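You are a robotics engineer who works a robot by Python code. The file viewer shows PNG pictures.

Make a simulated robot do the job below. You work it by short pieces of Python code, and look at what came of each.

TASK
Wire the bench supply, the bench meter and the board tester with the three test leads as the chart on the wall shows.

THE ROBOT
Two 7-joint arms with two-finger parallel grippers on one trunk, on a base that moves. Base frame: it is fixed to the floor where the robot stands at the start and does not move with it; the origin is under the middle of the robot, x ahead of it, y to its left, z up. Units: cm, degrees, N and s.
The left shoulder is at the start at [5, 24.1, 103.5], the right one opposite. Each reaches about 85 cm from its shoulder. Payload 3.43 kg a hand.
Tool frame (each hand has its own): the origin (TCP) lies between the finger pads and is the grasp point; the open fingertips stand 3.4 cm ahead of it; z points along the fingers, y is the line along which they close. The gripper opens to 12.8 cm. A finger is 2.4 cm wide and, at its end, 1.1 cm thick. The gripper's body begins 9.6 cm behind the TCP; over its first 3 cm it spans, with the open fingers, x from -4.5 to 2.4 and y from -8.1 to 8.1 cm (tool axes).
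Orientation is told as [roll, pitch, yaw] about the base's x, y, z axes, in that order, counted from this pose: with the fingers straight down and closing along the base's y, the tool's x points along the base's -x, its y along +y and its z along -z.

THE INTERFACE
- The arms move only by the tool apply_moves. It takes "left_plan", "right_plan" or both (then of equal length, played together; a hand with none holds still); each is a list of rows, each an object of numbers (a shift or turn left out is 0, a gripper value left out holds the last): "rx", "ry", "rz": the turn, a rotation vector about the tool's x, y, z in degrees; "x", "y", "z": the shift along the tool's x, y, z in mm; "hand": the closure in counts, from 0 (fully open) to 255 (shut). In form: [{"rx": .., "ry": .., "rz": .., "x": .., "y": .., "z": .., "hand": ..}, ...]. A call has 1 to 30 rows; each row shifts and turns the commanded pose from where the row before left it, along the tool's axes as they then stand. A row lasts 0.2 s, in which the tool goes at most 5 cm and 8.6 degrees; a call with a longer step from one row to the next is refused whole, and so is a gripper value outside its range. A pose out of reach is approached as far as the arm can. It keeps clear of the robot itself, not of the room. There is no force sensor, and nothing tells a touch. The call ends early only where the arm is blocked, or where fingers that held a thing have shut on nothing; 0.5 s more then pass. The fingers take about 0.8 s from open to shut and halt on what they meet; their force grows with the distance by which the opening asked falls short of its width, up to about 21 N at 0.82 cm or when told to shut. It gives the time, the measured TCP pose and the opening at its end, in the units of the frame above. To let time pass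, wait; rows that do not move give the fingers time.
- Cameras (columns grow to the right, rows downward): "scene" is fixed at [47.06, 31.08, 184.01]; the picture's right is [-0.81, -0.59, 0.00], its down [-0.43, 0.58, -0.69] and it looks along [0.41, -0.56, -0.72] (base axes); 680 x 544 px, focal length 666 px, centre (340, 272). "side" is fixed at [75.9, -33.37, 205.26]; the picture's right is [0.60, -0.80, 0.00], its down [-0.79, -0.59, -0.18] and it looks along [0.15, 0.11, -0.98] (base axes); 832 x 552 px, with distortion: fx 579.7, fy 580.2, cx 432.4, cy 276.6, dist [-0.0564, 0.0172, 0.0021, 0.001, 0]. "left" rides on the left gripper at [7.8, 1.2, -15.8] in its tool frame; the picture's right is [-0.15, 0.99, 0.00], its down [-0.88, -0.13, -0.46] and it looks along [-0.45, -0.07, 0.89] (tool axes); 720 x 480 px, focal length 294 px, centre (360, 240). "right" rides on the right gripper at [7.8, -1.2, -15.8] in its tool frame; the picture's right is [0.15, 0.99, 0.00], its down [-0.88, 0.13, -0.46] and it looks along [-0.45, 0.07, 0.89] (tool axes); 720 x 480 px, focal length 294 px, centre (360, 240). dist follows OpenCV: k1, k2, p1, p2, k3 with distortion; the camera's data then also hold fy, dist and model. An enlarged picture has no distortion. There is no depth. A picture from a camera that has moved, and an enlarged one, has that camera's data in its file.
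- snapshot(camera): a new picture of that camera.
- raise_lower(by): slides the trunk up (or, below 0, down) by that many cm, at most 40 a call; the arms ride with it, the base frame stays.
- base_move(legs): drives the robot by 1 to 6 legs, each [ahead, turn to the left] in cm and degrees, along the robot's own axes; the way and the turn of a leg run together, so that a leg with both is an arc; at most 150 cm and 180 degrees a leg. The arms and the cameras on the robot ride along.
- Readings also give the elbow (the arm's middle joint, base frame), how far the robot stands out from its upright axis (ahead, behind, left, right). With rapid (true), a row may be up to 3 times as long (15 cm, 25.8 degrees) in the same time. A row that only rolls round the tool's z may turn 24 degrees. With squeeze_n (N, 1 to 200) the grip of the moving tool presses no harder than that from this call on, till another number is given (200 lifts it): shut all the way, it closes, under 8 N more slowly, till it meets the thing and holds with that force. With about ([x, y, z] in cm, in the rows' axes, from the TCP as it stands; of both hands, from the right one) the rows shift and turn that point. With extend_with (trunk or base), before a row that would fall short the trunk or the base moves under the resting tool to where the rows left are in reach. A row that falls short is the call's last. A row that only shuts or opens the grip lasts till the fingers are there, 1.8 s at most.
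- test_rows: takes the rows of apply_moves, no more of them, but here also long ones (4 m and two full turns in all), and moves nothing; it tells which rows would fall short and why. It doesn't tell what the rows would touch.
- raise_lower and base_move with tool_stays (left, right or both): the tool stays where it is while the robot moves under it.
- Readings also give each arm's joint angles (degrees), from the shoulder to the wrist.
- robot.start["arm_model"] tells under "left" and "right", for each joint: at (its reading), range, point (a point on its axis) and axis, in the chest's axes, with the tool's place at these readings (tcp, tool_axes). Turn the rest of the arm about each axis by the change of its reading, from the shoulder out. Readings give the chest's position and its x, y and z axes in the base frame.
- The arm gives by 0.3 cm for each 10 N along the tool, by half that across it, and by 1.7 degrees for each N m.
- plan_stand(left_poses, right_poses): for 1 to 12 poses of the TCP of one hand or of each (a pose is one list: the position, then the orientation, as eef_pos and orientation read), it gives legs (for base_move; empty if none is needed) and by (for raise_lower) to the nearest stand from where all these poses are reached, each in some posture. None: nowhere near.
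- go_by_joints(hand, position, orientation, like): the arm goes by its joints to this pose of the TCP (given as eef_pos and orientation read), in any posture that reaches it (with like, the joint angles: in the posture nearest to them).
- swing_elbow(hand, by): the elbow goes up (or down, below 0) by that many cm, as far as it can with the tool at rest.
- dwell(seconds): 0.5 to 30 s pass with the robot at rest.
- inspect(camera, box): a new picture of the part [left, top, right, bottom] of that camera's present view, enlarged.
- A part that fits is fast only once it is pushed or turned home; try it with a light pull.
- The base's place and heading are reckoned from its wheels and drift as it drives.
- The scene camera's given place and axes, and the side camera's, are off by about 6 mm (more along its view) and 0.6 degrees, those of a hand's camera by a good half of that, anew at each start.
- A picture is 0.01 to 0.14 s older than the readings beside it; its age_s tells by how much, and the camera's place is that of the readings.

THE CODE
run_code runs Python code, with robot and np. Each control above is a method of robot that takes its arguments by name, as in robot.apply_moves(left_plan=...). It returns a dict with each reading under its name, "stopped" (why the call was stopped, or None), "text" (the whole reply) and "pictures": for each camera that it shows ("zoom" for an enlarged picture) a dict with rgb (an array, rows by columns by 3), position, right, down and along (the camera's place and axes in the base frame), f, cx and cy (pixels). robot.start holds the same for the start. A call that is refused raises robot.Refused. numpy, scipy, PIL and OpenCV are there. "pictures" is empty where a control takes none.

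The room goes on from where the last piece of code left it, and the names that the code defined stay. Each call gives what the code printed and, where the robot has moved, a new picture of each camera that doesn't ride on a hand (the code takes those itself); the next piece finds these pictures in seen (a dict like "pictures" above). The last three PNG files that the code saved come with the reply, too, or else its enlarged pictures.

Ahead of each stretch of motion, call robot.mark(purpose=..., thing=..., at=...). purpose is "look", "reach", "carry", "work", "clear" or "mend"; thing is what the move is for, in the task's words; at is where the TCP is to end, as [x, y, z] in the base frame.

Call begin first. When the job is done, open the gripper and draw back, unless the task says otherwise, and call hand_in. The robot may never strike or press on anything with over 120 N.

Request:
begin()

```text
The code runs in /workdir/runs/start0.
t: 0.0
left_eef_pos: [43.79, 5.01, 101.76]
left_orientation: [-0.1, 0.0, 0.0]
left_gripper_width: 12.81
left_joint angles: [106.1, 15.2, -70.9, 82.7, -76.2, 114.5, -106.9]
left_elbow: [33.83, 30.16, 112.51]
right_eef_pos: [30.87, -21.02, 103.96]
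right_orientation: [0.0, 0.0, -0.1]
right_gripper_width: 12.78
right_joint angles: [116.7, 50.2, -70.6, 116.7, -53.6, 115.2, -101.9]
right_elbow: [23.69, -46.63, 113.85]
trunk travel left (down, up): [-20.6, 19.5]
robot x, y, heading: [-0.11, 0.26, 0.2]
stands out: [48.2, 28.0, 37.2, 53.3]
chest position: [0.06, 0.09, 103.45]
chest axes: [[1.0, 0.0, 0.0], [0.0, 1.0, 0.0], [0.0, 0.0, 1.0]]
at 0 s; pictures: scene, side
```

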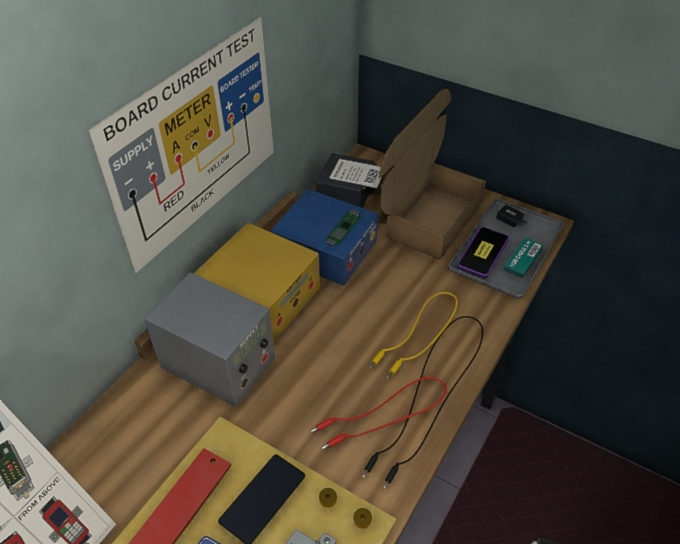

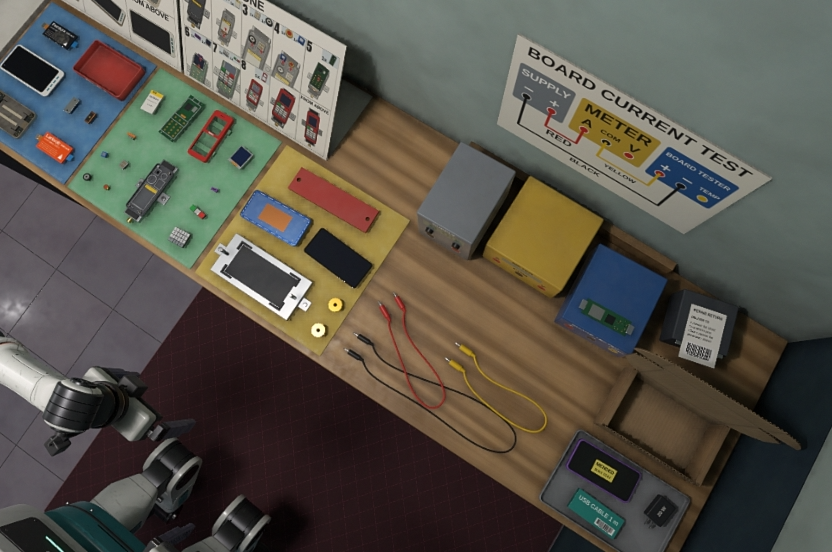

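```python
print(robot.start.keys())
print(robot.start['text'])
print(robot.start['arm_model'])
for k,v in robot.start['pictures'].items():
    print(k,{a:b for a,b in v.items() if a!='rgb'})
r=robot.inspect(camera='scene',box=[80,10,290,280])
r=robot.inspect(camera='scene',box=[210,280,330,400])
r=robot.inspect(camera='scene',box=[280,200,400,320])
print({a:b for a,b in r['pictures']['zoom'].items() if a!='rgb'}, r['pictures']['zoom']['rgb'].shape)
```

```text
dict_keys(['stopped', 'text', 't', 'left_eef_pos', 'left_orientation', 'left_gripper_width', 'left_joint angles', 'left_elbow', 'right_eef_pos', 'right_orientation', 'right_gripper_width', 'right_joint angles', 'right_elbow', 'trunk travel left (down, up)', 'robot x, y, heading', 'stands out', 'chest position', 'chest axes', 'pictures', 'arm_model'])
t: 0.0
left_eef_pos: [43.79, 5.01, 101.76]
left_orientation: [-0.1, 0.0, 0.0]
left_gripper_width: 12.81
left_joint angles: [106.1, 15.2, -70.9, 82.7, -76.2, 114.5, -106.9]
left_elbow: [33.83, 30.16, 112.51]
right_eef_pos: [30.87, -21.02, 103.96]
right_orientation: [0.0, 0.0, -0.1]
right_gripper_width: 12.78
right_joint angles: [116.7, 50.2, -70.6, 116.7, -53.6, 115.2, -101.9]
right_elbow: [23.69, -46.63, 113.85]
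trunk travel left (down, up): [-20.6, 19.5]
robot x, y, heading: [-0.11, 0.26, 0.2]
stands out: [48.2, 28.0, 37.2, 53.3]
chest position: [0.06, 0.09, 103.45]
chest axes: [[1.0, 0.0, 0.0], [0.0, 1.0, 0.0], [0.0, 0.0, 1.0]]
{'left': {'at': [106.13, 15.22, -70.86, 82.68, -76.19, 114.52, -106.87], 'range': [[-66.0, 170.0], [-23.0, 147.0], [-147.0, 147.0], [2.0, 144.0], [-164.0, 164.0], [-115.0, 115.0], [-172.0, 172.0]], 'point': [[5.0, 17.68, 0.0], [5.0, 24.12, 0.0], [13.62, 26.56, 2.49], [34.03, 30.43, 9.08], [38.36, 22.83, 13.5], [43.75, 5.06, 21.96], [43.75, 5.06, 16.46]], 'axis': [[0.0, -1.0, 0.0], [-0.2778, 0.0, 0.9606], [-0.9269, -0.2626, -0.2681], [0.3452, -0.3164, -0.8836], [-0.264, 0.8707, -0.4149], [0.957, 0.2901, -0.0002], [0.0001, 0.0, 1.0]], 'slides': [False, False, False, False, False, False, False], 'tcp': [43.75, 5.06, -1.64], 'tool_axes': [[-1.0, 0.0001, 0.0001], [0.0001, 1.0, 0.0], [-0.0001, 0.0, -1.0]]}, 'right': {'at': [116.71, 50.17, -70.63, 116.74, -53.58, 115.16, -101.92], 'range': [[-66.0, 170.0], [-23.0, 147.0], [-147.0, 147.0], [2.0, 144.0], [-164.0, 164.0], [-115.0, 115.0], [-172.0, 172.0]], 'point': [[5.0, -17.67, 0.0], [5.0, -24.11, 0.0], [10.32, -31.26, 2.68], [23.73, -46.71, 10.17], [27.0, -39.04, 15.33], [30.82, -20.98, 24.02], [30.82, -20.98, 18.52]], 'axis': [[0.0, -1.0, 0.0], [0.4495, 0.0, -0.8933], [0.5722, -0.7679, 0.2879], [-0.6516, -0.2124, 0.7282], [0.1873, 0.8852, 0.4258], [-0.9784, 0.2069, 0.0002], [-0.0001, 0.0007, -1.0]], 'slides': [False, False, False, False, False, False, False], 'tcp': [30.82, -20.97, 0.42], 'tool_axes': [[-1.0, 0.0004, 0.0001], [0.0004, 1.0, 0.0007], [-0.0001, 0.0007, -1.0]]}}
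scene {'position': array([ 47.06,  31.08, 184.01]), 'right': array([-0.8054, -0.5927,  0.    ]), 'down': array([-0.4289,  0.5828, -0.6903]), 'along': array([ 0.4091, -0.5559, -0.7236]), 'f': 666.2, 'cx': 340.0, 'cy': 272.0, 'age_s': 0.074}
right {'position': array([ 23.08, -22.05, 119.57]), 'right': array([-1.458e-01,  9.893e-01, -6.000e-04]), 'down': array([0.8796, 0.13  , 0.4575]), 'along': array([ 0.4528,  0.0662, -0.8892]), 'f': 294.3, 'cx': 360.0, 'cy': 240.0, 'age_s': 0.034}
left {'position': array([ 35.92,   6.06, 117.71]), 'right': array([0.1464, 0.9892, 0.0011]), 'down': array([ 0.8805, -0.1307,  0.4556]), 'along': array([ 0.4509, -0.0657, -0.8902]), 'f': 294.3, 'cx': 360.0, 'cy': 240.0, 'age_s': 0.038}
side {'position': array([ 75.9 , -33.37, 205.26]), 'right': array([ 0.6002, -0.7999,  0.    ]), 'down': array([-0.7865, -0.5901, -0.1823]), 'along': array([ 0.1458,  0.1094, -0.9832]), 'f': 579.7, 'cx': 432.4, 'cy': 276.6, 'fy': 580.2, 'dist': array([-0.0564,  0.0172,  0.0021,  0.001 ,  0.    ]), 'model': 'radial', 'age_s': 0.09}
{'position': array([ 47.06,  31.08, 184.01]), 'right': array([-0.8054, -0.5927,  0.    ]), 'down': array([-0.4289,  0.5828, -0.6903]), 'along': array([ 0.4091, -0.5559, -0.7236]), 'f': 3020.3, 'cx': 340.0, 'cy': 326.4, 'age_s': 0.074} (544, 680, 3)
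at 0 s; pictures: 002_zoom.png, 003_zoom.png, 004_zoom.png
```

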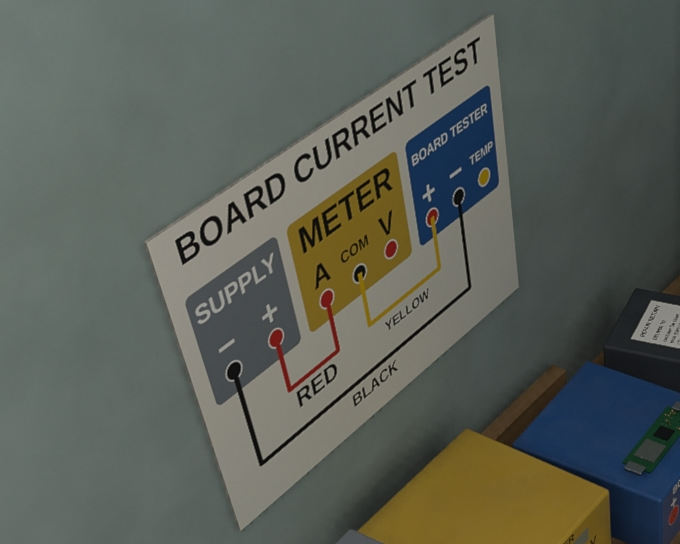

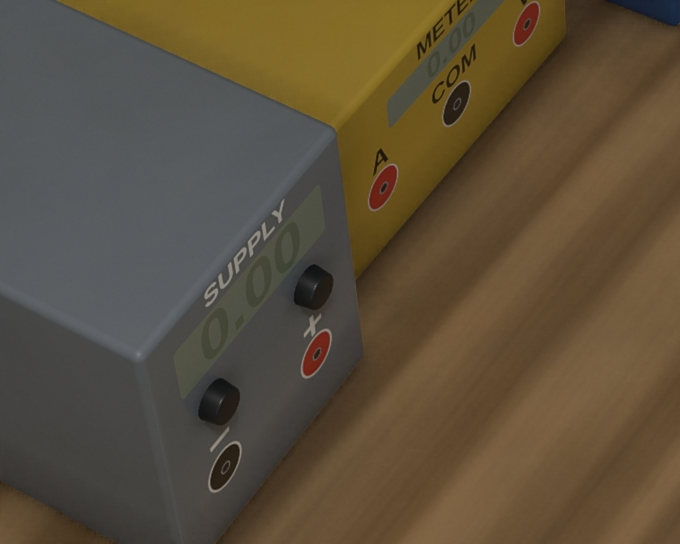

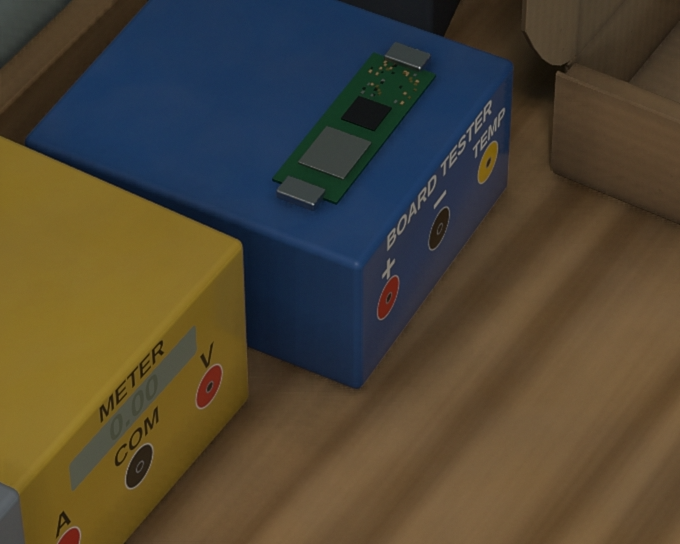

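```python
import cv2
from PIL import Image
P={}
def zoom(cam,box,name=None):
    r=robot.inspect(camera=cam,box=box)
    p=r['pictures']['zoom']
    if name:
        P[name]=p
    return p
def save(p,name):
    Image.fromarray(p['rgb'] if isinstance(p,dict) else p).save(name+'.png')
save(zoom('scene',[300,400,420,496],'sc_pl1'),'a')
save(zoom('side',[330,280,450,370],'si_pl1'),'b')
save(zoom('side',[405,190,545,290],'si_sup'),'c')
for k in P: print({a:b for a,b in P[k].items() if a!='rgb'}, P[k]['rgb'].shape)
```

```text
{'position': array([ 47.06,  31.08, 184.01]), 'right': array([-0.8054, -0.5927,  0.    ]), 'down': array([-0.4289,  0.5828, -0.6903]), 'along': array([ 0.4091, -0.5559, -0.7236]), 'f': 3775.4, 'cx': 226.7, 'cy': -725.3, 'age_s': 0.074} (544, 680, 3)
{'position': array([ 75.9 , -33.37, 205.26]), 'right': array([ 0.6002, -0.7999,  0.    ]), 'down': array([-0.7865, -0.5901, -0.1823]), 'along': array([ 0.1458,  0.1094, -0.9832]), 'f': 3539.4, 'cx': 675.7, 'cy': -20.7, 'age_s': 0.09} (550, 832, 3)
{'position': array([ 75.9 , -33.37, 205.26]), 'right': array([ 0.6002, -0.7999,  0.    ]), 'down': array([-0.7865, -0.5901, -0.1823]), 'along': array([ 0.1458,  0.1094, -0.9832]), 'f': 3181.1, 'cx': 181.4, 'cy': 476.9, 'age_s': 0.09} (550, 832, 3)
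at 0 s; pictures: a.png, b.png, c.png
```

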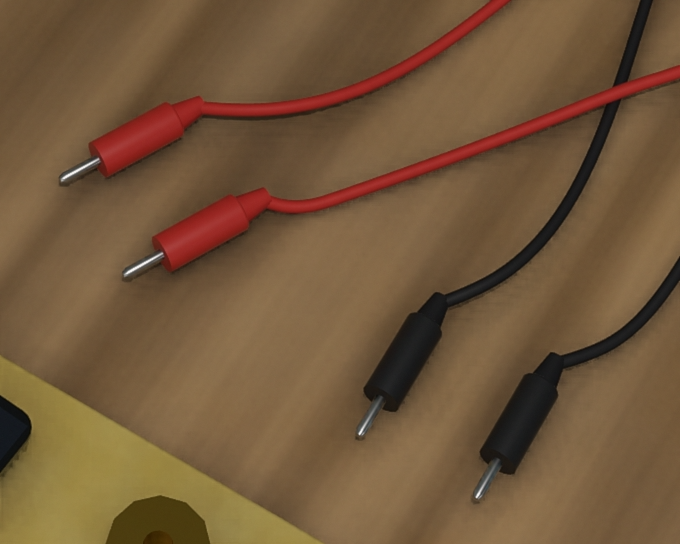

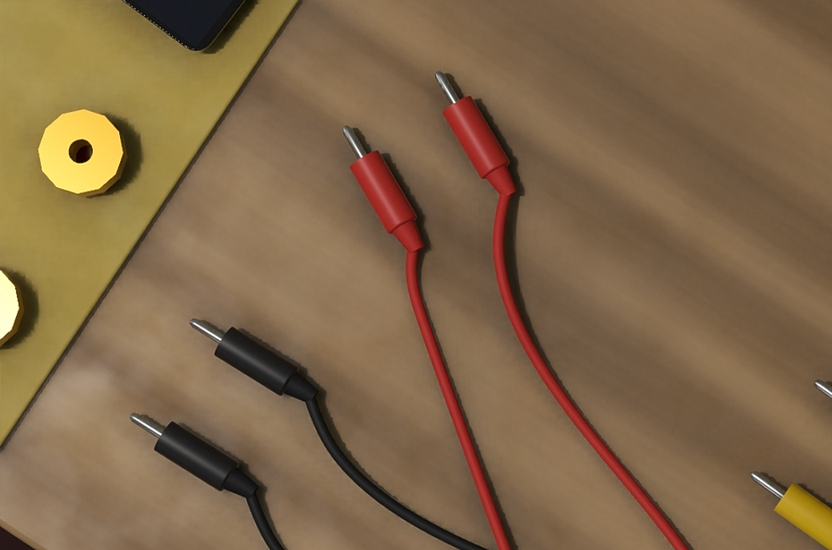

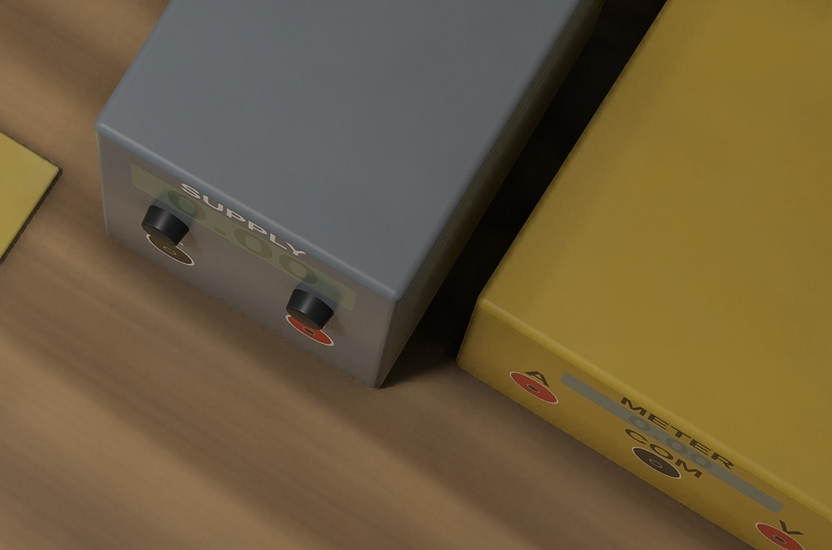

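```python
save(zoom('scene',[350,320,450,400],'sc_pl2'),'a')
save(zoom('side',[420,320,540,400],'si_pl2'),'b')
save(zoom('side',[500,250,660,356],'si_bt'),'c')
P['sc_sup']=zoom('scene',[210,280,330,400])
P['sc_bt']=zoom('scene',[280,200,400,320])
```

```text
at 0 s; pictures: a.png, b.png, c.png
```

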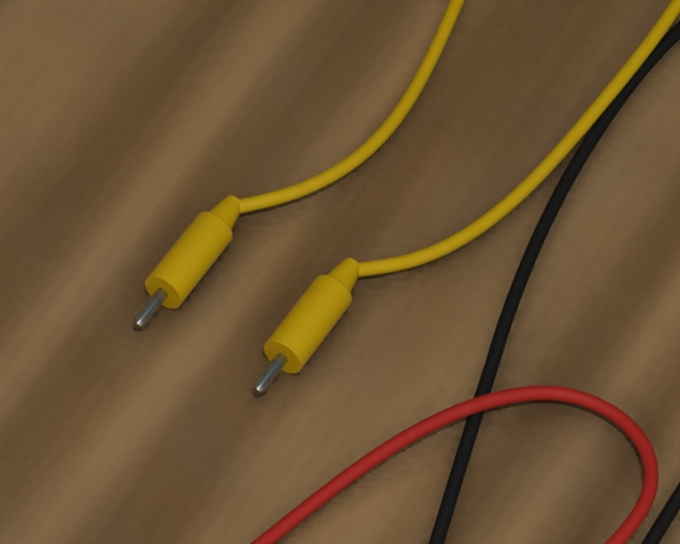

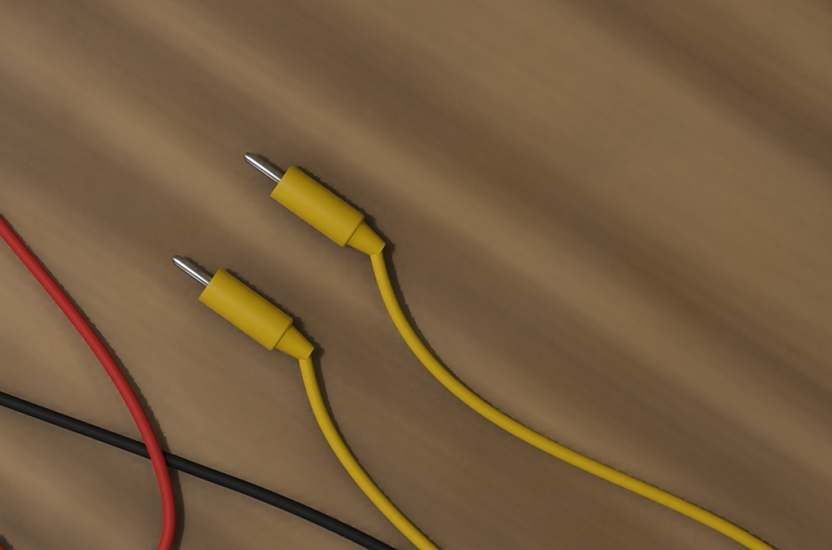

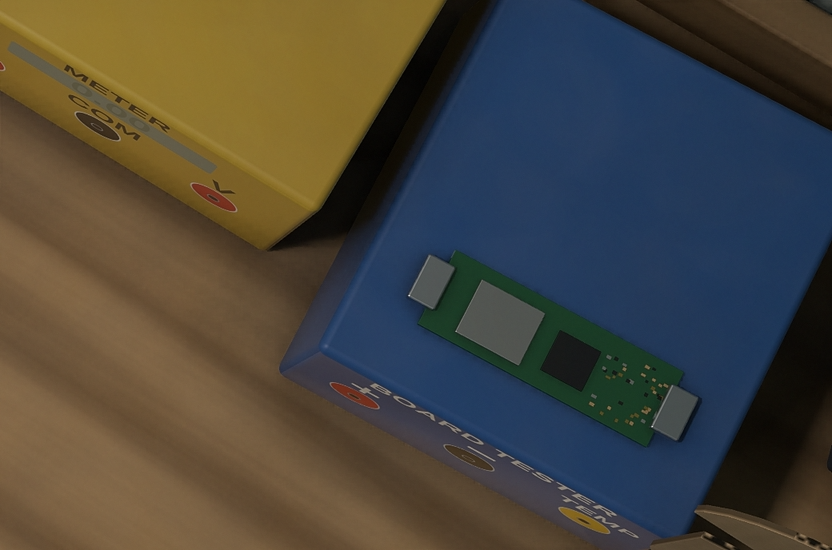

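```python
np.set_printoptions(precision=2,suppress=True,linewidth=150)
def ray(p,uv):
    if 'dist' in p and p['dist'] is not None:
        K=np.array([[p['f'],0,p['cx']],[0,p.get('fy',p['f']),p['cy']],[0,0,1]])
        x,y=cv2.undistortPoints(np.array([[uv]],float),K,np.array(p['dist']))[0,0]
    else:
        x=(uv[0]-p['cx'])/p['f'];y=(uv[1]-p['cy'])/p['f']
    d=np.array(p['along'])+x*np.array(p['right'])+y*np.array(p['down'])
    return np.array(p['position'],float),d/np.linalg.norm(d)
def tri(*obs):
    A=np.zeros((3,3));b=np.zeros(3);rs=[ray(p,uv) for p,uv in obs]
    for o,d in rs:
        M=np.eye(3)-np.outer(d,d);A+=M;b+=M@o
    X=np.linalg.solve(A,b)
    return X,[np.linalg.norm(np.cross(X-o,d)) for o,d in rs]
def onz(p,uv,z):
    o,d=ray(p,uv);return o+d*(z-o[2])/d[2]
def proj(p,X):
    v=np.array(X)-p['position'];z=v@p['along']
    return np.array([p['cx']+p['f']*(v@p['right'])/z,p['cy']+p['f']*(v@p['down'])/z])
OBS={
'r1tip':(('sc_pl1',(61,182)),('si_pl1',(438,73))),
'r1front':(('sc_pl1',(98,160)),('si_pl1',(457,103))),
'r1tail':(('sc_pl1',(201,105)),('si_pl1',(508,192))),
'r2tip':(('sc_pl1',(123,277)),('si_pl1',(345,127))),
'r2front':(('sc_pl1',(162,255)),('si_pl1',(364,158))),
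'r2tail':(('sc_pl1',(267,196)),('si_pl1',(416,248))),
'k1tip':(('sc_pl1',(358,438)),('si_pl1',(191,321))),
'k1front':(('sc_pl1',(380,399)),('si_pl1',(223,340))),
'k1tail':(('sc_pl1',(440,296)),('si_pl1',(313,394))),
'k2tip':(('sc_pl1',(476,501)),('si_pl1',(131,416))),
'k2front':(('sc_pl1',(497,461)),('si_pl1',(163,435))),
'k2tail':(('sc_pl1',(556,356)),('si_pl1',(253,489))),
'y1tip':(('sc_pl2',(136,329)),('si_pl2',(245,155))),
'y1front':(('sc_pl2',(163,292)),('si_pl2',(281,180))),
'y1tail':(('sc_pl2',(234,200)),('si_pl2',(381,248))),
'y2tip':(('sc_pl2',(256,394)),('si_pl2',(173,258))),
'y2front':(('sc_pl2',(282,357)),('si_pl2',(210,283))),
'y2tail':(('sc_pl2',(353,263)),('si_pl2',(309,353))),
'S-':(('sc_sup',(225,467)),('si_sup',(170,249))),
'S+':(('sc_sup',(316,353)),('si_sup',(309,329))),
'A':(('sc_sup',(383,187)),('si_sup',(534,388))),
'COM':(('sc_sup',(456,103)),('si_sup',(656,463))),
'COMb':(('sc_bt',(139,466)),('si_bt',(97,126))),
'V':(('sc_bt',(209,386)),('si_bt',(214,198))),
'T+':(('sc_bt',(388,297)),('si_bt',(355,396))),
'T-':(('sc_bt',(439,228)),('si_bt',(469,458))),
'TEMP':(('sc_bt',(488,162)),('si_bt',(584,521))),
'Stl':(('sc_sup',(139,355)),('si_sup',(99,126))),
'Str':(('sc_sup',(334,131)),('si_sup',(394,297))),
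'Sbr':(('sc_sup',(363,357)),('si_sup',(381,388))),
'knob-':(('sc_sup',(224,404)),('si_sup',(161,237))),
'knob+':(('sc_sup',(319,290)),('si_sup',(305,319))),
'Mtr':(('sc_bt',(241,244)),('si_bt',(316,208))),
'Mbr':(('sc_bt',(248,402)),('si_bt',(268,250))),
'Ttl':(('sc_bt',(359,264)),('si_bt',(325,348))),
'Tbl':(('sc_bt',(360,388)),('si_bt',(280,372))),
}
W={}
for k,o in OBS.items():
    X,e=tri(*[(P[n],uv) for n,uv in o]);W[k]=X;print(k,X,np.array(e))
for k in ['r1','r2','k1','k2','y1','y2']:
    d=W[k+'tip']-W[k+'tail'];print(k,np.linalg.norm(d),np.degrees(np.arctan2(d[1],d[0])),np.linalg.norm(W[k+'tip']-W[k+'front']))
save(robot.start['pictures']['left'],'a');save(robot.start['pictures']['right'],'b')
```

```text
r1tip [ 86.8  -14.58  79.99] [0.19 0.19]
r1front [ 86.33 -15.81  80.1 ] [0.17 0.17]
r1tail [ 84.87 -19.22  80.21] [0.17 0.17]
r2tip [ 83.26 -13.12  80.04] [0.19 0.19]
r2front [ 82.76 -14.37  80.11] [0.16 0.16]
r2tail [ 81.32 -17.84  80.25] [0.16 0.16]
k1tip [ 74.52 -13.04  80.11] [0.18 0.18]
k1front [ 74.67 -14.38  80.24] [0.18 0.18]
k1tail [ 75.08 -18.11  80.43] [0.17 0.17]
k2tip [ 70.63 -13.44  80.18] [0.17 0.17]
k2front [ 70.79 -14.77  80.32] [0.17 0.17]
k2tail [ 71.19 -18.49  80.51] [0.15 0.15]
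y1tip [ 86.08 -31.93  80.04] [0.24 0.24]
y1front [ 86.12 -33.29  80.23] [0.23 0.23]
y1tail [ 86.26 -37.04  80.37] [0.21 0.21]
y2tip [ 82.16 -32.03  80.14] [0.23 0.23]
y2front [ 82.22 -33.42  80.25] [0.23 0.23]
y2tail [ 82.32 -37.15  80.43] [0.22 0.22]
S- [101.2  -13.86  83.39] [0.2 0.2]
S+ [101.88 -20.18  83.49] [0.21 0.21]
A [105.32 -28.61  83.41] [0.25 0.25]
COM [105.75 -34.16  83.47] [0.27 0.27]
COMb [105.75 -34.15  83.46] [0.26 0.26]
V [106.21 -39.77  83.44] [0.28 0.28]
T+ [102.93 -49.08  83.5 ] [0.29 0.29]
T- [103.64 -54.22  83.51] [0.3 0.3]
TEMP [104.33 -59.37  83.5 ] [0.31 0.31]
Stl [101.09 -10.77  94.32] [0.22 0.22]
Str [102.32 -23.1   94.41] [0.19 0.19]
Sbr [102.6  -23.5   78.99] [0.2 0.2]
knob- [100.53 -13.97  88.04] [0.33 0.33]
knob+ [101.2  -20.28  88.09] [0.3 0.3]
Mtr [106.68 -42.9   89.71] [0.22 0.22]
Mbr [106.79 -43.18  78.98] [0.23 0.23]
Ttl [102.8  -46.51  87.84] [0.25 0.25]
Tbl [102.67 -46.48  79.71] [0.25 0.25]
r1 5.03463303534327 67.41079995129013 1.3250928491039373
r2 5.105439856308749 67.6008147422227 1.350643825978063
k1 5.1119280913606175 96.25228549635005 1.3545979117360363
k2 5.091331661159452 96.3626546425347 1.3481766901644046
y1 5.127922338888853 91.97998107391263 1.3802665170308044
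y2 5.130727374476715 91.80096666292437 1.3894863336727974
at 0 s; pictures: a.png, b.png
```

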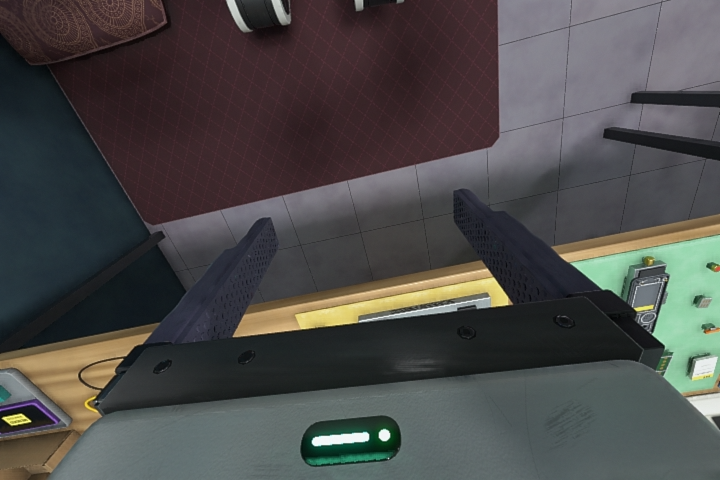

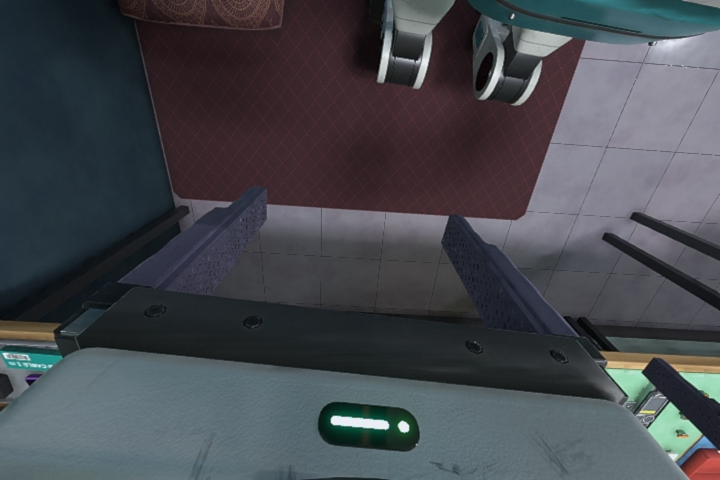

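```python
S0=robot.start['pictures']
for uv in [(0,145),(100,212),(200,285),(320,365),(450,455),(560,530)]:
    print('edge',uv,onz(S0['side'],uv,79.5))
for uv in [(283,28),(140,25),(120,5)]:
    print('cushion',onz(S0['right'],uv,0),onz(S0['right'],uv,15))
print('cushion corner',tri((S0['right'],(282,27)),(S0['left'],(166,24))))
print('knee R',tri((S0['right'],(400,87)),(S0['left'],(265,28))))
print('knee L',tri((S0['right'],(500,103)),(S0['left'],(378,6))))
print('leg',onz(S0['right'],(186,210),0),onz(S0['right'],(606,235),0),onz(S0['right'],(634,215),0))
save(zoom('side',[0,330,330,550]),'a')
save(zoom('right',[180,150,540,350],'rf0'),'b')
save(zoom('side',[320,270,580,470],'si_leads'),'c')
```

```text
edge (0, 145) [58.29 82.38 79.5 ]
edge (100, 212) [60.8  50.91 79.5 ]
edge (200, 285) [62.06 20.83 79.5 ]
edge (320, 365) [ 64.57 -11.61  79.5 ]
edge (450, 455) [ 66.39 -45.1   79.5 ]
edge (560, 530) [ 67.91 -72.21  79.5 ]
cushion [  9.08 -50.14   0.  ] [ 10.84 -46.62  15.  ]
cushion [ 15.18 -97.17   0.  ] [ 16.17 -87.74  15.  ]
cushion [  10.62 -102.56    0.  ] [ 12.18 -92.46  15.  ]
cushion corner (array([ 10.38, -47.88,  11.26]), [np.float64(0.2031085828501416), np.float64(0.2031085828501439)])
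knee R (array([ 21.27, -12.58,  39.77]), [np.float64(0.10356558941761444), np.float64(0.10356558941761063)])
knee L (array([21.17, 12.12, 40.54]), [np.float64(0.05361050825032144), np.float64(0.053610508250318406)])
leg [ 80.51 -90.04  -0.  ] [65.18 96.65  0.  ] [ 54.28 103.65   0.  ]
at 0 s; pictures: a.png, b.png, c.png
```

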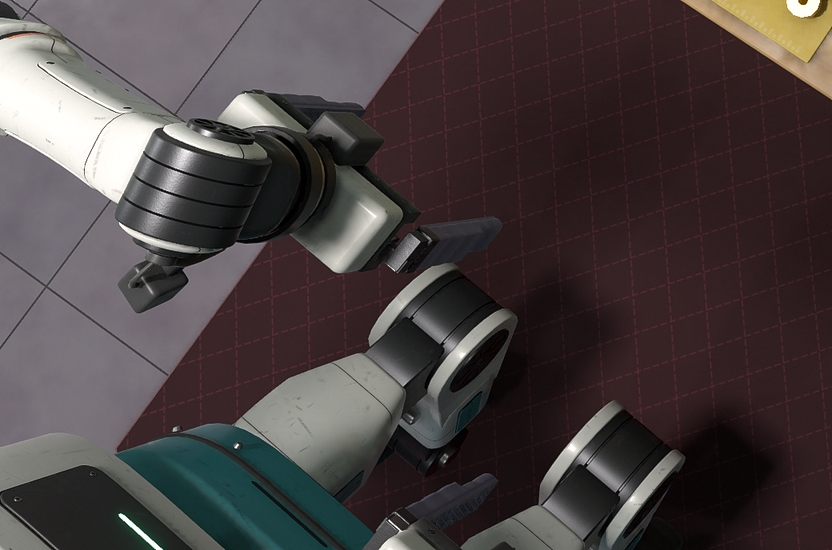

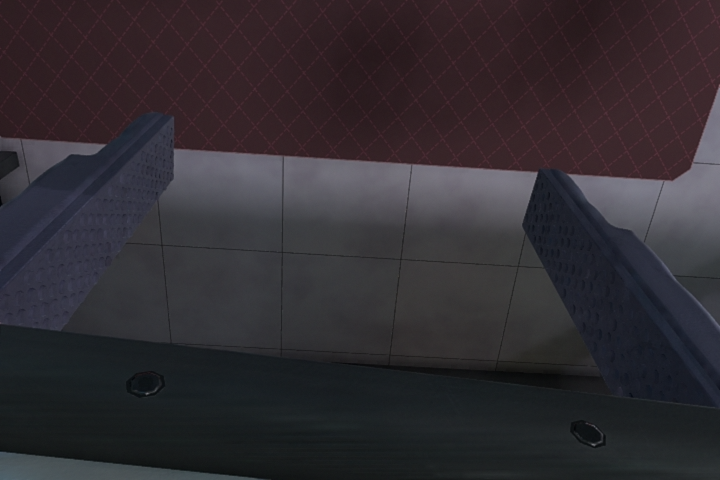

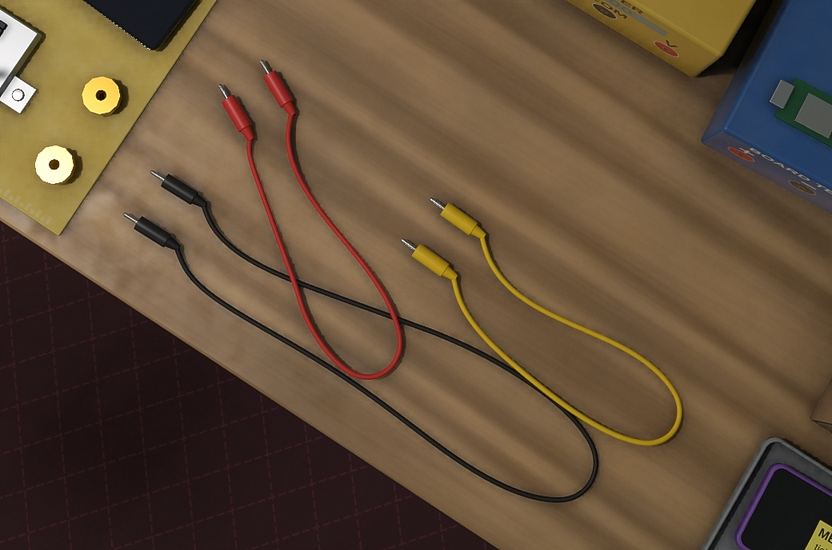

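```python
from scipy.spatial.transform import Rotation as Rot, Slerp
R0=np.diag([-1.,1,-1])
def ori2R(o): return Rot.from_euler('xyz',o,degrees=True).as_matrix()@R0
def R2ori(R): return Rot.from_matrix(R@R0.T).as_euler('xyz',degrees=True)
st=robot.start
Rt=ori2R(st['right_orientation']);pt=np.array(st['right_eef_pos'])
for uv,y in [((540,171),6.39),((523,225),6.39),((620,396),6.39),((683,400),6.39),((174,118),-6.39),((173,177),-6.39),((65,330),-6.39),((0,312),-6.39)]:
    o,d=ray(P['rf0'],uv);o=Rt.T@(o-pt);d=Rt.T@d
    print(uv,o+d*(y-o[1])/d[1])
for a,b in [('S-','S+'),('Stl','Str'),('A','V'),('T+','TEMP')]:
    d=W[b]-W[a];print(a,b,np.degrees(np.arctan2(d[0],-d[1])),np.linalg.norm(d))
TH=25
def tcp_for(front,yaw,th=TH):
    R=ori2R([0,-th,yaw]);u=np.array([np.cos(np.radians(yaw)),np.sin(np.radians(yaw)),0])
    corner=np.array(front)-2.5*u+np.array([0,0,-0.5])
    return corner-R@np.array([1.2,0,3.4]),[0,-th,yaw]
poses=[]
for k,y in [('r1',67.5),('r2',67.5),('y1',92),('y2',92),('k1',96),('k2',96)]:
    p,o=tcp_for(W[k+'front'],y);poses.append([*p,*o])
for k,y in [('S+',6),('A',4.6),('COM',4.6),('T+',7.7),('S-',6),('T-',7.7)]:
    p,o=tcp_for(W[k],y);poses.append([*p,*o])
poses=[[float(v) for v in p] for p in poses]
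print(np.array(poses))
r=robot.plan_stand(right_poses=poses);print(r['text'])
```

```text
(540, 171) [0.86 6.39 3.62]
(523, 225) [-1.33  6.39  3.64]
(620, 396) [-1.11  6.39 -5.31]
(683, 400) [ 0.46  6.39 -7.04]
(174, 118) [ 0.88 -6.39  3.68]
(173, 177) [-1.27 -6.39  3.59]
(65, 330) [-1.35 -6.39 -4.98]
(0, 312) [ 0.76 -6.39 -7.16]
S- S+ 6.115452321044995 6.362301274677246
Stl Str 5.709928418831453 12.393252699851557
A V 4.541859386513616 11.196007949798632
T+ TEMP 7.763564696256459 10.390001108380503
[[ 85.24 -18.44  83.19   0.   -25.    67.5 ]
 [ 81.67 -17.01  83.2    0.   -25.    67.5 ]
 [ 86.22 -36.14  83.32   0.   -25.    92.  ]
 [ 82.32 -36.27  83.34   0.   -25.    92.  ]
 [ 74.97 -17.21  83.33   0.   -25.    96.  ]
 [ 71.09 -17.6   83.41   0.   -25.    96.  ]
 [ 99.05 -20.48  86.58   0.   -25.     6.  ]
 [102.48 -28.84  86.5    0.   -25.     4.6 ]
 [102.91 -34.39  86.56   0.   -25.     4.6 ]
 [100.11 -49.46  86.59   0.   -25.     7.7 ]
 [ 98.37 -14.15  86.48   0.   -25.     6.  ]
 [100.81 -54.6   86.6    0.   -25.     7.7 ]]
legs: [[0.0, -9.5], [45.62, 0.0], [0.0, 9.5]]
by: 0.0
at 0 s; pictures: scene, side
```

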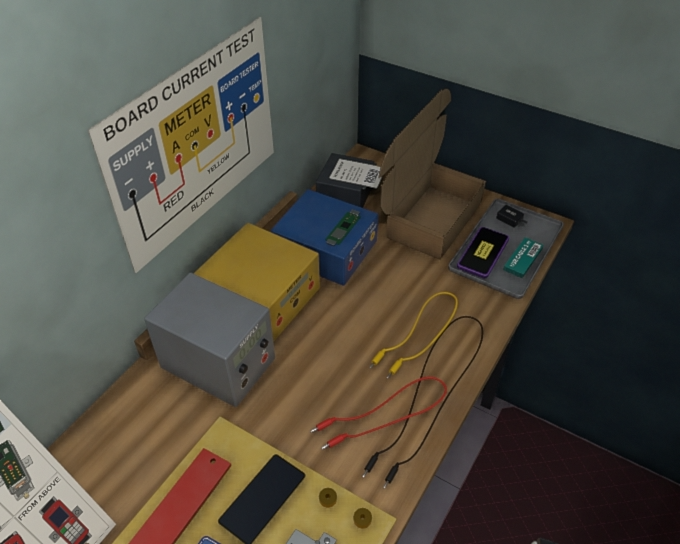

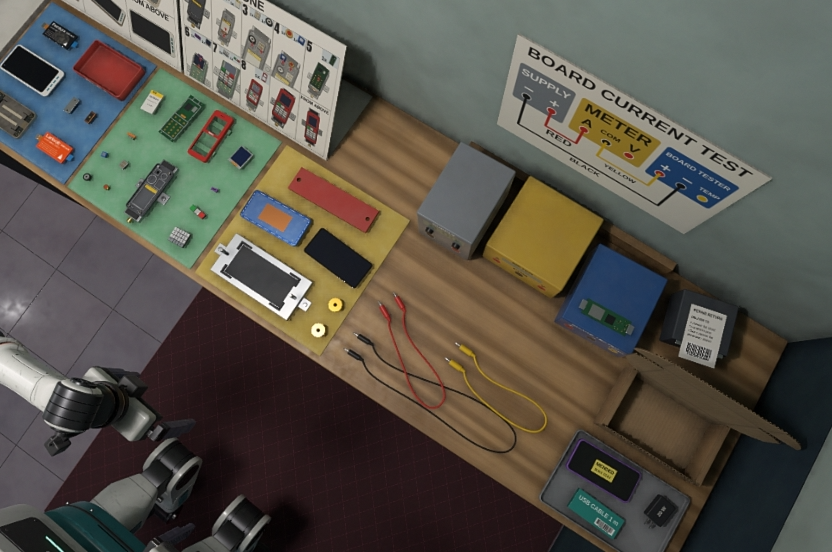

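```python
from scipy.optimize import least_squares
AM=robot.start['arm_model']
def fk(hand,q,allpts=False):
    m=AM[hand];R=np.eye(3);t=np.zeros(3);pts=[]
    for i in range(7):
        a=np.array(m['axis'][i]);p=np.array(m['point'][i])
        pts.append(R@p+t)
        Ri=Rot.from_rotvec(a/np.linalg.norm(a)*np.radians(q[i]-m['at'][i])).as_matrix()
        t=R@(p-Ri@p)+t;R=R@Ri
    pos=R@np.array(m['tcp'])+t;Ro=R@np.array(m['tool_axes']).T
    return (pos,Ro,np.array(pts)) if allpts else (pos,Ro)
def ik(hand,pos,R,q0,w=0.002):
    rg=np.array(AM[hand]['range'])
    def f(q):
        p,Rr=fk(hand,q)
        return np.r_[p-pos,20*Rot.from_matrix(Rr@R.T).as_rotvec(),w*(q-q0)]
    s=least_squares(f,np.clip(q0,rg[:,0]+.1,rg[:,1]-.1),bounds=(rg[:,0],rg[:,1]))
    return s.x,np.linalg.norm(s.fun[:6])
pts=np.array(AM['right']['point']);print(np.linalg.norm(pts[3]-pts[1]),np.linalg.norm(pts[5]-pts[3]))
def Rz(a): return Rot.from_euler('z',a,degrees=True).as_matrix()
for base in [(45,-7.3,0),(45,0,0),(44,-4,-10),(44,-7,-9)]:
    print(base)
    for p in poses:
        Rb=Rz(base[2]);pc=Rb.T@(np.array(p[:3])-np.array([base[0],base[1],103.45]));Rc=Rb.T@ori2R(p[3:])
        q,e=ik('right',pc,Rc,np.array([80,50,-60,90,-30,80,-60.]))
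        a=fk('right',q,True)[2]
        print(np.round(q),round(e,2),a[3],round(np.linalg.norm(a[5]-a[1]),1))
```

```text
31.064478106029725 30.068646461056407
(45, -7.3, 0)
[ 100.   53.  -98.  127.  -90.   62. -172.] 0.76 [ 24.91 -47.76   3.04] 31.0
[  80.   53.  -77.  132.  -96.   74. -168.] 0.0 [ 25.04 -47.65  -3.03] 28.4
[ 138.   58. -147.  138. -108.   50. -172.] 13.25 [ 17.94 -49.78  11.78] 25.5
[ 140.   60. -147.  144. -106.   55. -172.] 12.87 [ 16.69 -50.49  11.49] 22.7
[ 143.   29. -147.  144.  -91.   18. -172.] 4.39 [ 22.96 -37.95  21.24] 22.7
[  62.   40.  -54.  144.  -90.   99. -172.] 3.83 [ 27.55 -42.74 -10.44] 22.7
[  97.   37.  -91.  104. -106.   80. -117.] 0.0 [ 30.77 -41.13   3.33] 40.6
[  95.   46.  -89.   99. -105.   78. -130.] 0.0 [ 27.91 -44.99   2.02] 42.8
[  93.   52.  -86.   97. -104.   77. -139.] 0.0 [ 25.42 -47.49   1.13] 43.4
[  84.   71.  -75.   93.  -98.   76. -165.] 0.0 [ 17.08 -52.72  -0.68] 44.9
[ 100.   27.  -94.  101. -105.   80. -110.] 0.0 [ 33.22 -36.16   4.84] 42.0
[ 103.   72.  -99.   86.  -90.   69. -172.] 0.65 [ 16.12 -53.02   2.33] 47.3
(45, 0, 0)
[ 126.   60. -129.  133.  -90.   50. -172.] 3.35 [ 19.48 -50.08   9.01] 28.2
[ 116.   65. -115.  137.  -90.   58. -172.] 2.05 [ 18.86 -51.32   5.68] 26.0
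[ 137.   64. -147.  137. -111.   60. -172.] 16.67 [ 15.99 -51.59   9.43] 25.9
[ 140.   66. -147.  143. -109.   65. -172.] 16.51 [ 14.89 -52.1    9.14] 23.1
[  52.   40.  -35.  144.  -88.  115. -172.] 7.67 [ 25.27 -43.13 -13.88] 22.7
[  51.   41.  -34.  144.  -81.  115. -172.] 6.87 [ 24.96 -43.42 -13.92] 22.7
[  94.   49.  -86.  107. -106.   80. -126.] 0.0 [ 26.96 -46.02   1.55] 39.5
[  92.   55.  -84.   98. -104.   77. -141.] 0.0 [ 24.34 -48.41   0.76] 43.1
[  90.   60.  -82.   94. -102.   76. -150.] 0.0 [ 22.16 -50.     0.23] 44.6
[ 108.   74. -105.   87.  -90.   67. -172.] 1.39 [ 14.97 -53.4    2.77] 47.1
[  97.   39.  -90.  106. -106.   81. -117.] 0.0 [ 30.14 -42.11   2.94] 39.7
[ 118.   74. -119.   83.  -90.   63. -172.] 3.46 [ 14.61 -53.38   4.  ] 48.5
(44, -4, -10)
[ 107.   41. -107.  121.  -90.   55. -172.] 3.08 [ 28.6  -43.21   6.57] 33.6
[ 102.   44. -100.  125.  -90.   59. -172.] 1.67 [ 28.41 -44.04   4.45] 31.7
[ 133.   47. -147.  130. -114.   36. -172.] 14.3 [ 22.29 -45.97  13.72] 29.3
[ 135.   49. -147.  136. -112.   42. -172.] 14.05 [ 21.08 -46.76  13.91] 26.5
[ 95.  49. -93. 126. -74.  67. 148.] 0.01 [ 26.94 -46.03   1.85] 31.3
[ 90.  53. -87. 134. -77.  70. 154.] 0.01 [ 25.31 -47.62   0.15] 27.5
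[  99.   26.  -94.   92. -102.   74. -127.] 0.0 [ 33.38 -35.97   4.35] 45.2
[  97.   32.  -93.   84.  -99.   72. -141.] 0.0 [ 32.03 -39.04   3.35] 48.0
[  96.   38.  -91.   81.  -98.   72. -149.] 0.0 [ 30.63 -41.47   2.65] 48.9
[  98.   53.  -94.   77.  -90.   68. -172.] 0.59 [ 25.01 -47.73   2.57] 50.2
[ 101.   17.  -96.   90. -101.   74. -120.] 0.0 [ 34.72 -31.27   5.49] 45.9
[ 101.   54. -100.   74.  -90.   64. -172.] 2.62 [ 24.33 -48.18   3.45] 51.1
(44, -7, -9)
[ 102.   39. -101.  119.  -90.   58. -172.] 2.07 [ 29.83 -42.16   4.75] 34.5
[  97.   41.  -95.  123.  -90.   62. -172.] 0.6 [ 29.7  -42.74   2.81] 32.6
[ 134.   45. -147.  131. -112.   34. -172.] 13.13 [ 22.62 -45.2   14.49] 29.0
[ 136.   47. -147.  137. -110.   39. -172.] 12.77 [ 21.38 -46.07  14.65] 26.1
[ 95.  44. -93. 126. -76.  65. 154.] 0.01 [ 28.54 -44.28   2.04] 31.2
[ 89.  48. -86. 134. -80.  69. 160.] 0.01 [ 27.35 -45.68  -0.1 ] 27.3
[ 100.   23.  -95.   92. -102.   74. -124.] 0.0 [ 33.91 -34.42   4.82] 45.3
[  98.   30.  -94.   85. -100.   72. -136.] 0.0 [ 32.5  -38.07   3.7 ] 47.6
[  97.   36.  -92.   84.  -99.   72. -144.] 0.0 [ 31.   -40.85   2.91] 48.1
[  91.   53.  -83.   80.  -95.   73. -169.] 0.0 [ 25.11 -47.78   0.64] 49.2
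[ 102.   13.  -97.   88. -101.   74. -117.] 0.0 [ 35.03 -29.4    5.95] 46.5
[  99.   55.  -97.   76.  -90.   67. -172.] 1.44 [ 24.26 -48.3    2.96] 50.6
at 0 s; pictures: none, as the robot has not moved
```

```python
def tochest(p,base,cz=103.45):
    Rb=Rz(base[2]);return Rb.T@(np.array(p[:3])-np.array([base[0],base[1],cz])),Rb.T@ori2R(p[3:])
TH=27
poses=[]
for k,y in [('r1',67.5),('S+',6),('r2',67.5),('A',4.6),('y1',92),('COM',4.6),('y2',92),('T+',7.7),('k1',96),('S-',6),('k2',96),('T-',7.7)]:
    p,o=tcp_for(W[k+'front'] if k+'front' in W else W[k],y,TH);poses.append([float(v) for v in [*p,*o]])
for base,cz in [((40,-28,-25),103.45),((40,-33,-20),103.45),((38,-28,-35),103.45),((40,-28,-25),113.45)]:
    print(base,cz)
    for p in poses:
        pc,Rc=tochest(p,base,cz)
        q,e=ik('left',pc,Rc,np.array([100,30,-75,85,-80,95,-100.]))
        a=fk('left',q,True)[2]
        print(np.round(q),round(e,2),a[3],round(np.linalg.norm(a[5]-a[1]),1))
```

```text
(40, -28, -25) 103.45
[ 94.  47. -93. 122. -94. 115. -14.] 0.0 [27.62 45.36  1.61] 33.2
[  94.   59.  -87.  115. -112.   93.  -95.] 0.0 [22.55 49.72  1.3 ] 36.3
[ 96.  49. -94. 130. -91. 114.  -7.] 0.0 [26.92 46.04  1.99] 29.5
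[  96.   43.  -90.   98. -112.   90.  -96.] 0.0 [28.91 43.81  2.34] 42.9
[ 97.  12. -99.  77. -81. 111.   1.] 0.0 [35.54 28.59  3.53] 50.2
[  97.   33.  -92.   89. -111.   90.  -95.] 0.0 [31.96 39.25  3.05] 46.3
[ 100.   11. -101.   84.  -75.  108.    9.] 0.0 [35.4  28.29  4.85] 47.9
[  98.    3.  -96.   59. -107.   89.  -91.] 0.0 [35.79 23.7   4.11] 55.1
[ 106.   45. -105.  131.  -72.  105.   26.] 0.0 [27.71 44.49  5.85] 29.1
[  92.   71.  -85.  120. -112.   91. -102.] 0.0 [16.74 52.87  0.68] 33.8
[ 111.   40. -109.  136.  -67.   98.   33.] 0.0 [28.68 42.42  8.33] 26.7
[  97.  -12.  -98.   33. -105.   85. -101.] 0.0 [34.69 15.62  3.38] 59.6
(40, -33, -20) 103.45
[ 93.  50. -92. 123. -98. 115. -21.] 0.0 [26.53 46.48  1.1 ] 32.6
[  94.   60.  -86.  113. -112.   90. -102.] 0.0 [22.1  50.02  1.18] 36.8
[ 94.  52. -93. 131. -95. 115. -15.] 0.0 [25.43 47.49  1.31] 28.8
[  95.   44.  -90.   99. -112.   88. -101.] 0.0 [28.64 44.16  2.2 ] 42.8
[ 98.  14. -99.  83. -82. 111.  -0.] 0.0 [35.34 29.66  3.73] 48.5
[  96.   34.  -91.   91. -111.   88.  -98.] 0.0 [31.7  39.73  2.9 ] 45.7
[ 100.   14. -101.   90.  -77.  108.    7.] 0.0 [35.17 29.48  5.08] 46.0
[  98.    5.  -95.   66. -108.   88.  -92.] 0.0 [35.77 25.03  4.18] 53.4
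[ 103.   49. -101.  133.  -77.  109.   19.] 0.0 [26.28 46.33  4.33] 28.1
[  92.   72.  -85.  118. -112.   88. -109.] 0.0 [16.51 52.97  0.63] 35.0
[ 107.   46. -105.  139.  -72.  103.   27.] 0.0 [27.2  44.91  6.31] 25.3
[  98.   -7.  -97.   46. -106.   86.  -98.] 0.0 [35.25 18.19  3.86] 57.7
(38, -28, -35) 103.45
[ 95.  62. -95. 128. -94. 115. -14.] 0.0 [21.06 50.67  1.37] 30.6
[  92.   75.  -85.  119. -113.   94.  -97.] 0.0 [14.9  53.56  0.61] 34.2
[ 97.  64. -96. 135. -91. 115.  -7.] 0.0 [20.17 51.18  1.63] 26.8
[  94.   59.  -88.  105. -113.   92.  -96.] 0.0 [22.8  49.54  1.4 ] 40.5
[ 98.  27. -99.  86. -80. 112.   5.] 0.0 [33.21 36.66  3.42] 47.2
[  96.   48.  -90.   96. -113.   92.  -94.] 0.0 [26.96 45.99  2.13] 43.7
[ 100.   26. -102.   93.  -75.  109.   13.] 0.0 [33.25 36.16  4.67] 44.9
[  98.   20.  -95.   70. -109.   92.  -87.] 0.0 [34.64 32.61  3.81] 52.1
[ 101.   61. -100.  137.  -74.  110.   28.] 0.0 [21.54 50.26  2.85] 26.3
[  92.   88.  -83.  124. -112.   91. -104.] 0.0 [ 8.25 55.01  0.33] 32.2
[ 106.   56. -104.  142.  -69.  105.   36.] 0.0 [23.34 48.74  4.74] 23.8
[  97.    8.  -97.   52. -108.   89.  -93.] 0.0 [35.76 26.27  3.8 ] 56.6
(40, -28, -25) 113.45
[  79.   46.  -95.  119. -110.  108.  -14.] 0.0 [27.55 44.97 -4.66] 34.5
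[  83.   59.  -93.  114. -124.   83.  -90.] 0.0 [22.59 49.63 -2.18] 36.6
[  77.   48.  -96.  127. -109.  110.   -8.] 0.0 [26.73 45.72 -5.09] 30.9
[  86.   43.  -95.   98. -121.   81.  -91.] 0.0 [29.06 43.66 -1.99] 43.1
[ 84.  11. -99.  75. -92. 106.   1.] 0.0 [35.62 28.13 -3.35] 51.0
[  87.   32.  -96.   89. -120.   81.  -90.] 0.0 [32.18 39.07 -1.68] 46.5
[  85.   11. -100.   82.  -89.  105.    9.] 0.0 [35.67 28.   -3.  ] 48.7
[  88.    2. -100.   58. -113.   81.  -87.] 0.0 [36.03 23.42 -1.17] 55.3
[  81.   45. -100.  128.  -93.  105.   26.] 0.0 [28.1  44.52 -3.91] 30.5
[  82.   71.  -92.  120. -125.   79.  -95.] 0.0 [16.81 52.8  -1.79] 34.1
[  82.   41. -102.  133.  -91.  104.   35.] 0.0 [29.42 42.91 -3.97] 28.2
[  87.  -13. -101.   32. -109.   77.  -98.] 0.0 [34.72 15.28 -1.89] 59.7
at 0 s; pictures: none, as the robot has not moved
```

```python
for uv in [(172,190),(133,25),(150,100)]:
    print('wall',onz(S0['right'],uv,0))
save(zoom('right',[100,0,340,160],'cush'),'a')
save(zoom('right',[330,0,690,200],'feet'),'b')
save(zoom('left',[0,0,240,160],'cushL'),'c')
TH=30
poses=[]
for k,y in [('y1',92),('T+',7.7),('y2',92),('COM',4.6),('r1',67.5),('A',4.6),('r2',67.5),('S+',6),('k1',96),('T-',7.7),('k2',96),('S-',6)]:
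    p,o=tcp_for(W[k+'front'] if k+'front' in W else W[k],y,TH);poses.append([float(v) for v in [*p,*o]])
for base,cz in [((39,-31,-20),113.45),((38,-30,-25),113.45),((38,-30,-17),111.45)]:
    print(base,cz, Rz(base[2])@np.array([30.9,-21,0])+np.array([*base[:2],0]),Rz(base[2])@np.array([23.7,-46.6,0])+np.array([*base[:2],0]))
    for p in poses:
        pc,Rc=tochest(p,base,cz)
        q,e=ik('left',pc,Rc,np.array([100,30,-75,85,-80,95,-100.]))
        a=fk('left',q,True)[2]
        print(np.round(q),round(e,2),a[3],round(np.linalg.norm(a[5]-a[1]),1))
```

```text
wall [ 72.13 -94.77   0.  ]
wall [ 15.52 -99.47   0.  ]
wall [ 38.04 -97.87   0.  ]
(39, -31, -20) 113.45 [ 60.85 -61.3    0.  ] [ 45.33 -82.9    0.  ]
[  84.    6. -100.   69.  -94.  108.   -5.] 0.0 [35.82 25.51 -3.6 ] 52.5
[  88.   -0. -101.   59. -116.   79.  -88.] 0.0 [35.98 22.15 -1.26] 55.1
[  85.    7. -101.   77.  -91.  108.    4.] 0.0 [35.85 25.78 -3.27] 50.1
[  87.   30.  -97.   87. -123.   79.  -92.] 0.0 [32.86 37.75 -1.81] 46.9
[  79.   42.  -97.  115. -113.  110.  -19.] 0.0 [28.83 43.47 -4.75] 36.1
[  86.   40.  -96.   96. -125.   79.  -93.] 0.0 [29.99 42.44 -2.15] 43.7
[  78.   45.  -97.  123. -112.  111.  -13.] 0.0 [27.83 44.53 -5.22] 32.5
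[  83.   56.  -94.  112. -127.   80.  -93.] 0.0 [23.79 48.74 -2.4 ] 37.5
[  82.   42. -101.  123.  -94.  108.   20.] 0.0 [29.05 43.39 -3.92] 32.5
[  87.  -15. -103.   35. -112.   75.  -97.] 0.0 [34.44 14.39 -1.97] 59.4
[  82.   39. -103.  129.  -92.  107.   29.] 0.0 [29.98 42.17 -3.88] 29.9
[  82.   68.  -93.  117. -128.   76.  -99.] 0.0 [18.36 52.09 -2.1 ] 35.4
(38, -30, -25) 113.45 [ 57.13 -62.09   0.  ] [ 39.79 -82.25   0.  ]
[ 84.  12. -99.  72. -94. 108.  -3.] 0.0 [35.54 28.55 -3.53] 51.8
[  88.    6. -101.   62. -117.   80.  -86.] 0.0 [36.01 25.35 -1.26] 54.4
[  85.   12. -101.   79.  -90.  108.    5.] 0.0 [35.56 28.69 -3.2 ] 49.5
[  86.   35.  -97.   90. -123.   80.  -91.] 0.0 [31.34 40.48 -1.88] 46.1
[  79.   47.  -96.  117. -112.  109.  -17.] 0.0 [26.96 45.61 -4.58] 35.4
[  85.   46.  -95.   98. -125.   79.  -92.] 0.0 [28.02 44.87 -2.18] 43.0
[  77.   50.  -96.  125. -112.  111.  -11.] 0.0 [25.95 46.51 -4.98] 31.8
[  83.   62.  -93.  114. -128.   80.  -92.] 0.0 [21.23 50.51 -2.25] 36.7
[  81.   47. -101.  125.  -94.  108.   22.] 0.0 [27.26 45.45 -3.83] 31.8
[  87.   -8. -102.   39. -113.   77.  -94.] 0.0 [35.39 17.95 -1.78] 58.8
[  82.   44. -103.  130.  -92.  106.   30.] 0.0 [28.36 44.23 -3.87] 29.2
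[  81.   74.  -93.  119. -128.   76.  -97.] 0.0 [15.43 53.33 -1.74] 34.6
(38, -30, -17) 111.45 [ 61.41 -59.12   0.  ] [ 47.04 -81.49   0.  ]
[ 86.  -1. -99.  60. -94. 110. -10.] 0.0 [35.86 21.71 -2.58] 54.8
[  90.   -8. -101.   47. -113.   78.  -95.] 0.0 [35.39 17.7  -0.45] 57.5
[  87.    1. -100.   70.  -90.  109.   -2.] 0.0 [35.94 22.42 -2.18] 52.4
[  89.   23.  -97.   80. -120.   78.  -96.] 0.0 [34.35 34.29 -0.63] 49.3
[  83.   36.  -97.  110. -110.  110.  -22.] 0.0 [30.92 40.9  -3.39] 38.2
[  88.   33.  -96.   90. -121.   78.  -97.] 0.0 [32.07 39.33 -1.01] 46.1
[  82.   39.  -96.  119. -109.  112.  -16.] 0.0 [30.02 42.14 -3.78] 34.5
[  86.   49.  -93.  106. -124.   81.  -96.] 0.0 [26.69 46.31 -1.55] 39.7
[  87.   36. -102.  119.  -90.  108.   17.] 0.0 [31.08 40.9  -1.86] 34.5
[  85.  -23.  -91.   21. -122.   75. -106.] 0.79 [32.64 10.16 -2.46] 60.7
[  88.   34. -104.  125.  -87.  106.   25.] 0.0 [31.82 39.74 -1.24] 31.9
[  85.   61.  -92.  112. -125.   78. -101.] 0.0 [21.8  50.2  -1.66] 37.4
at 0 s; pictures: a.png, b.png, c.png
```

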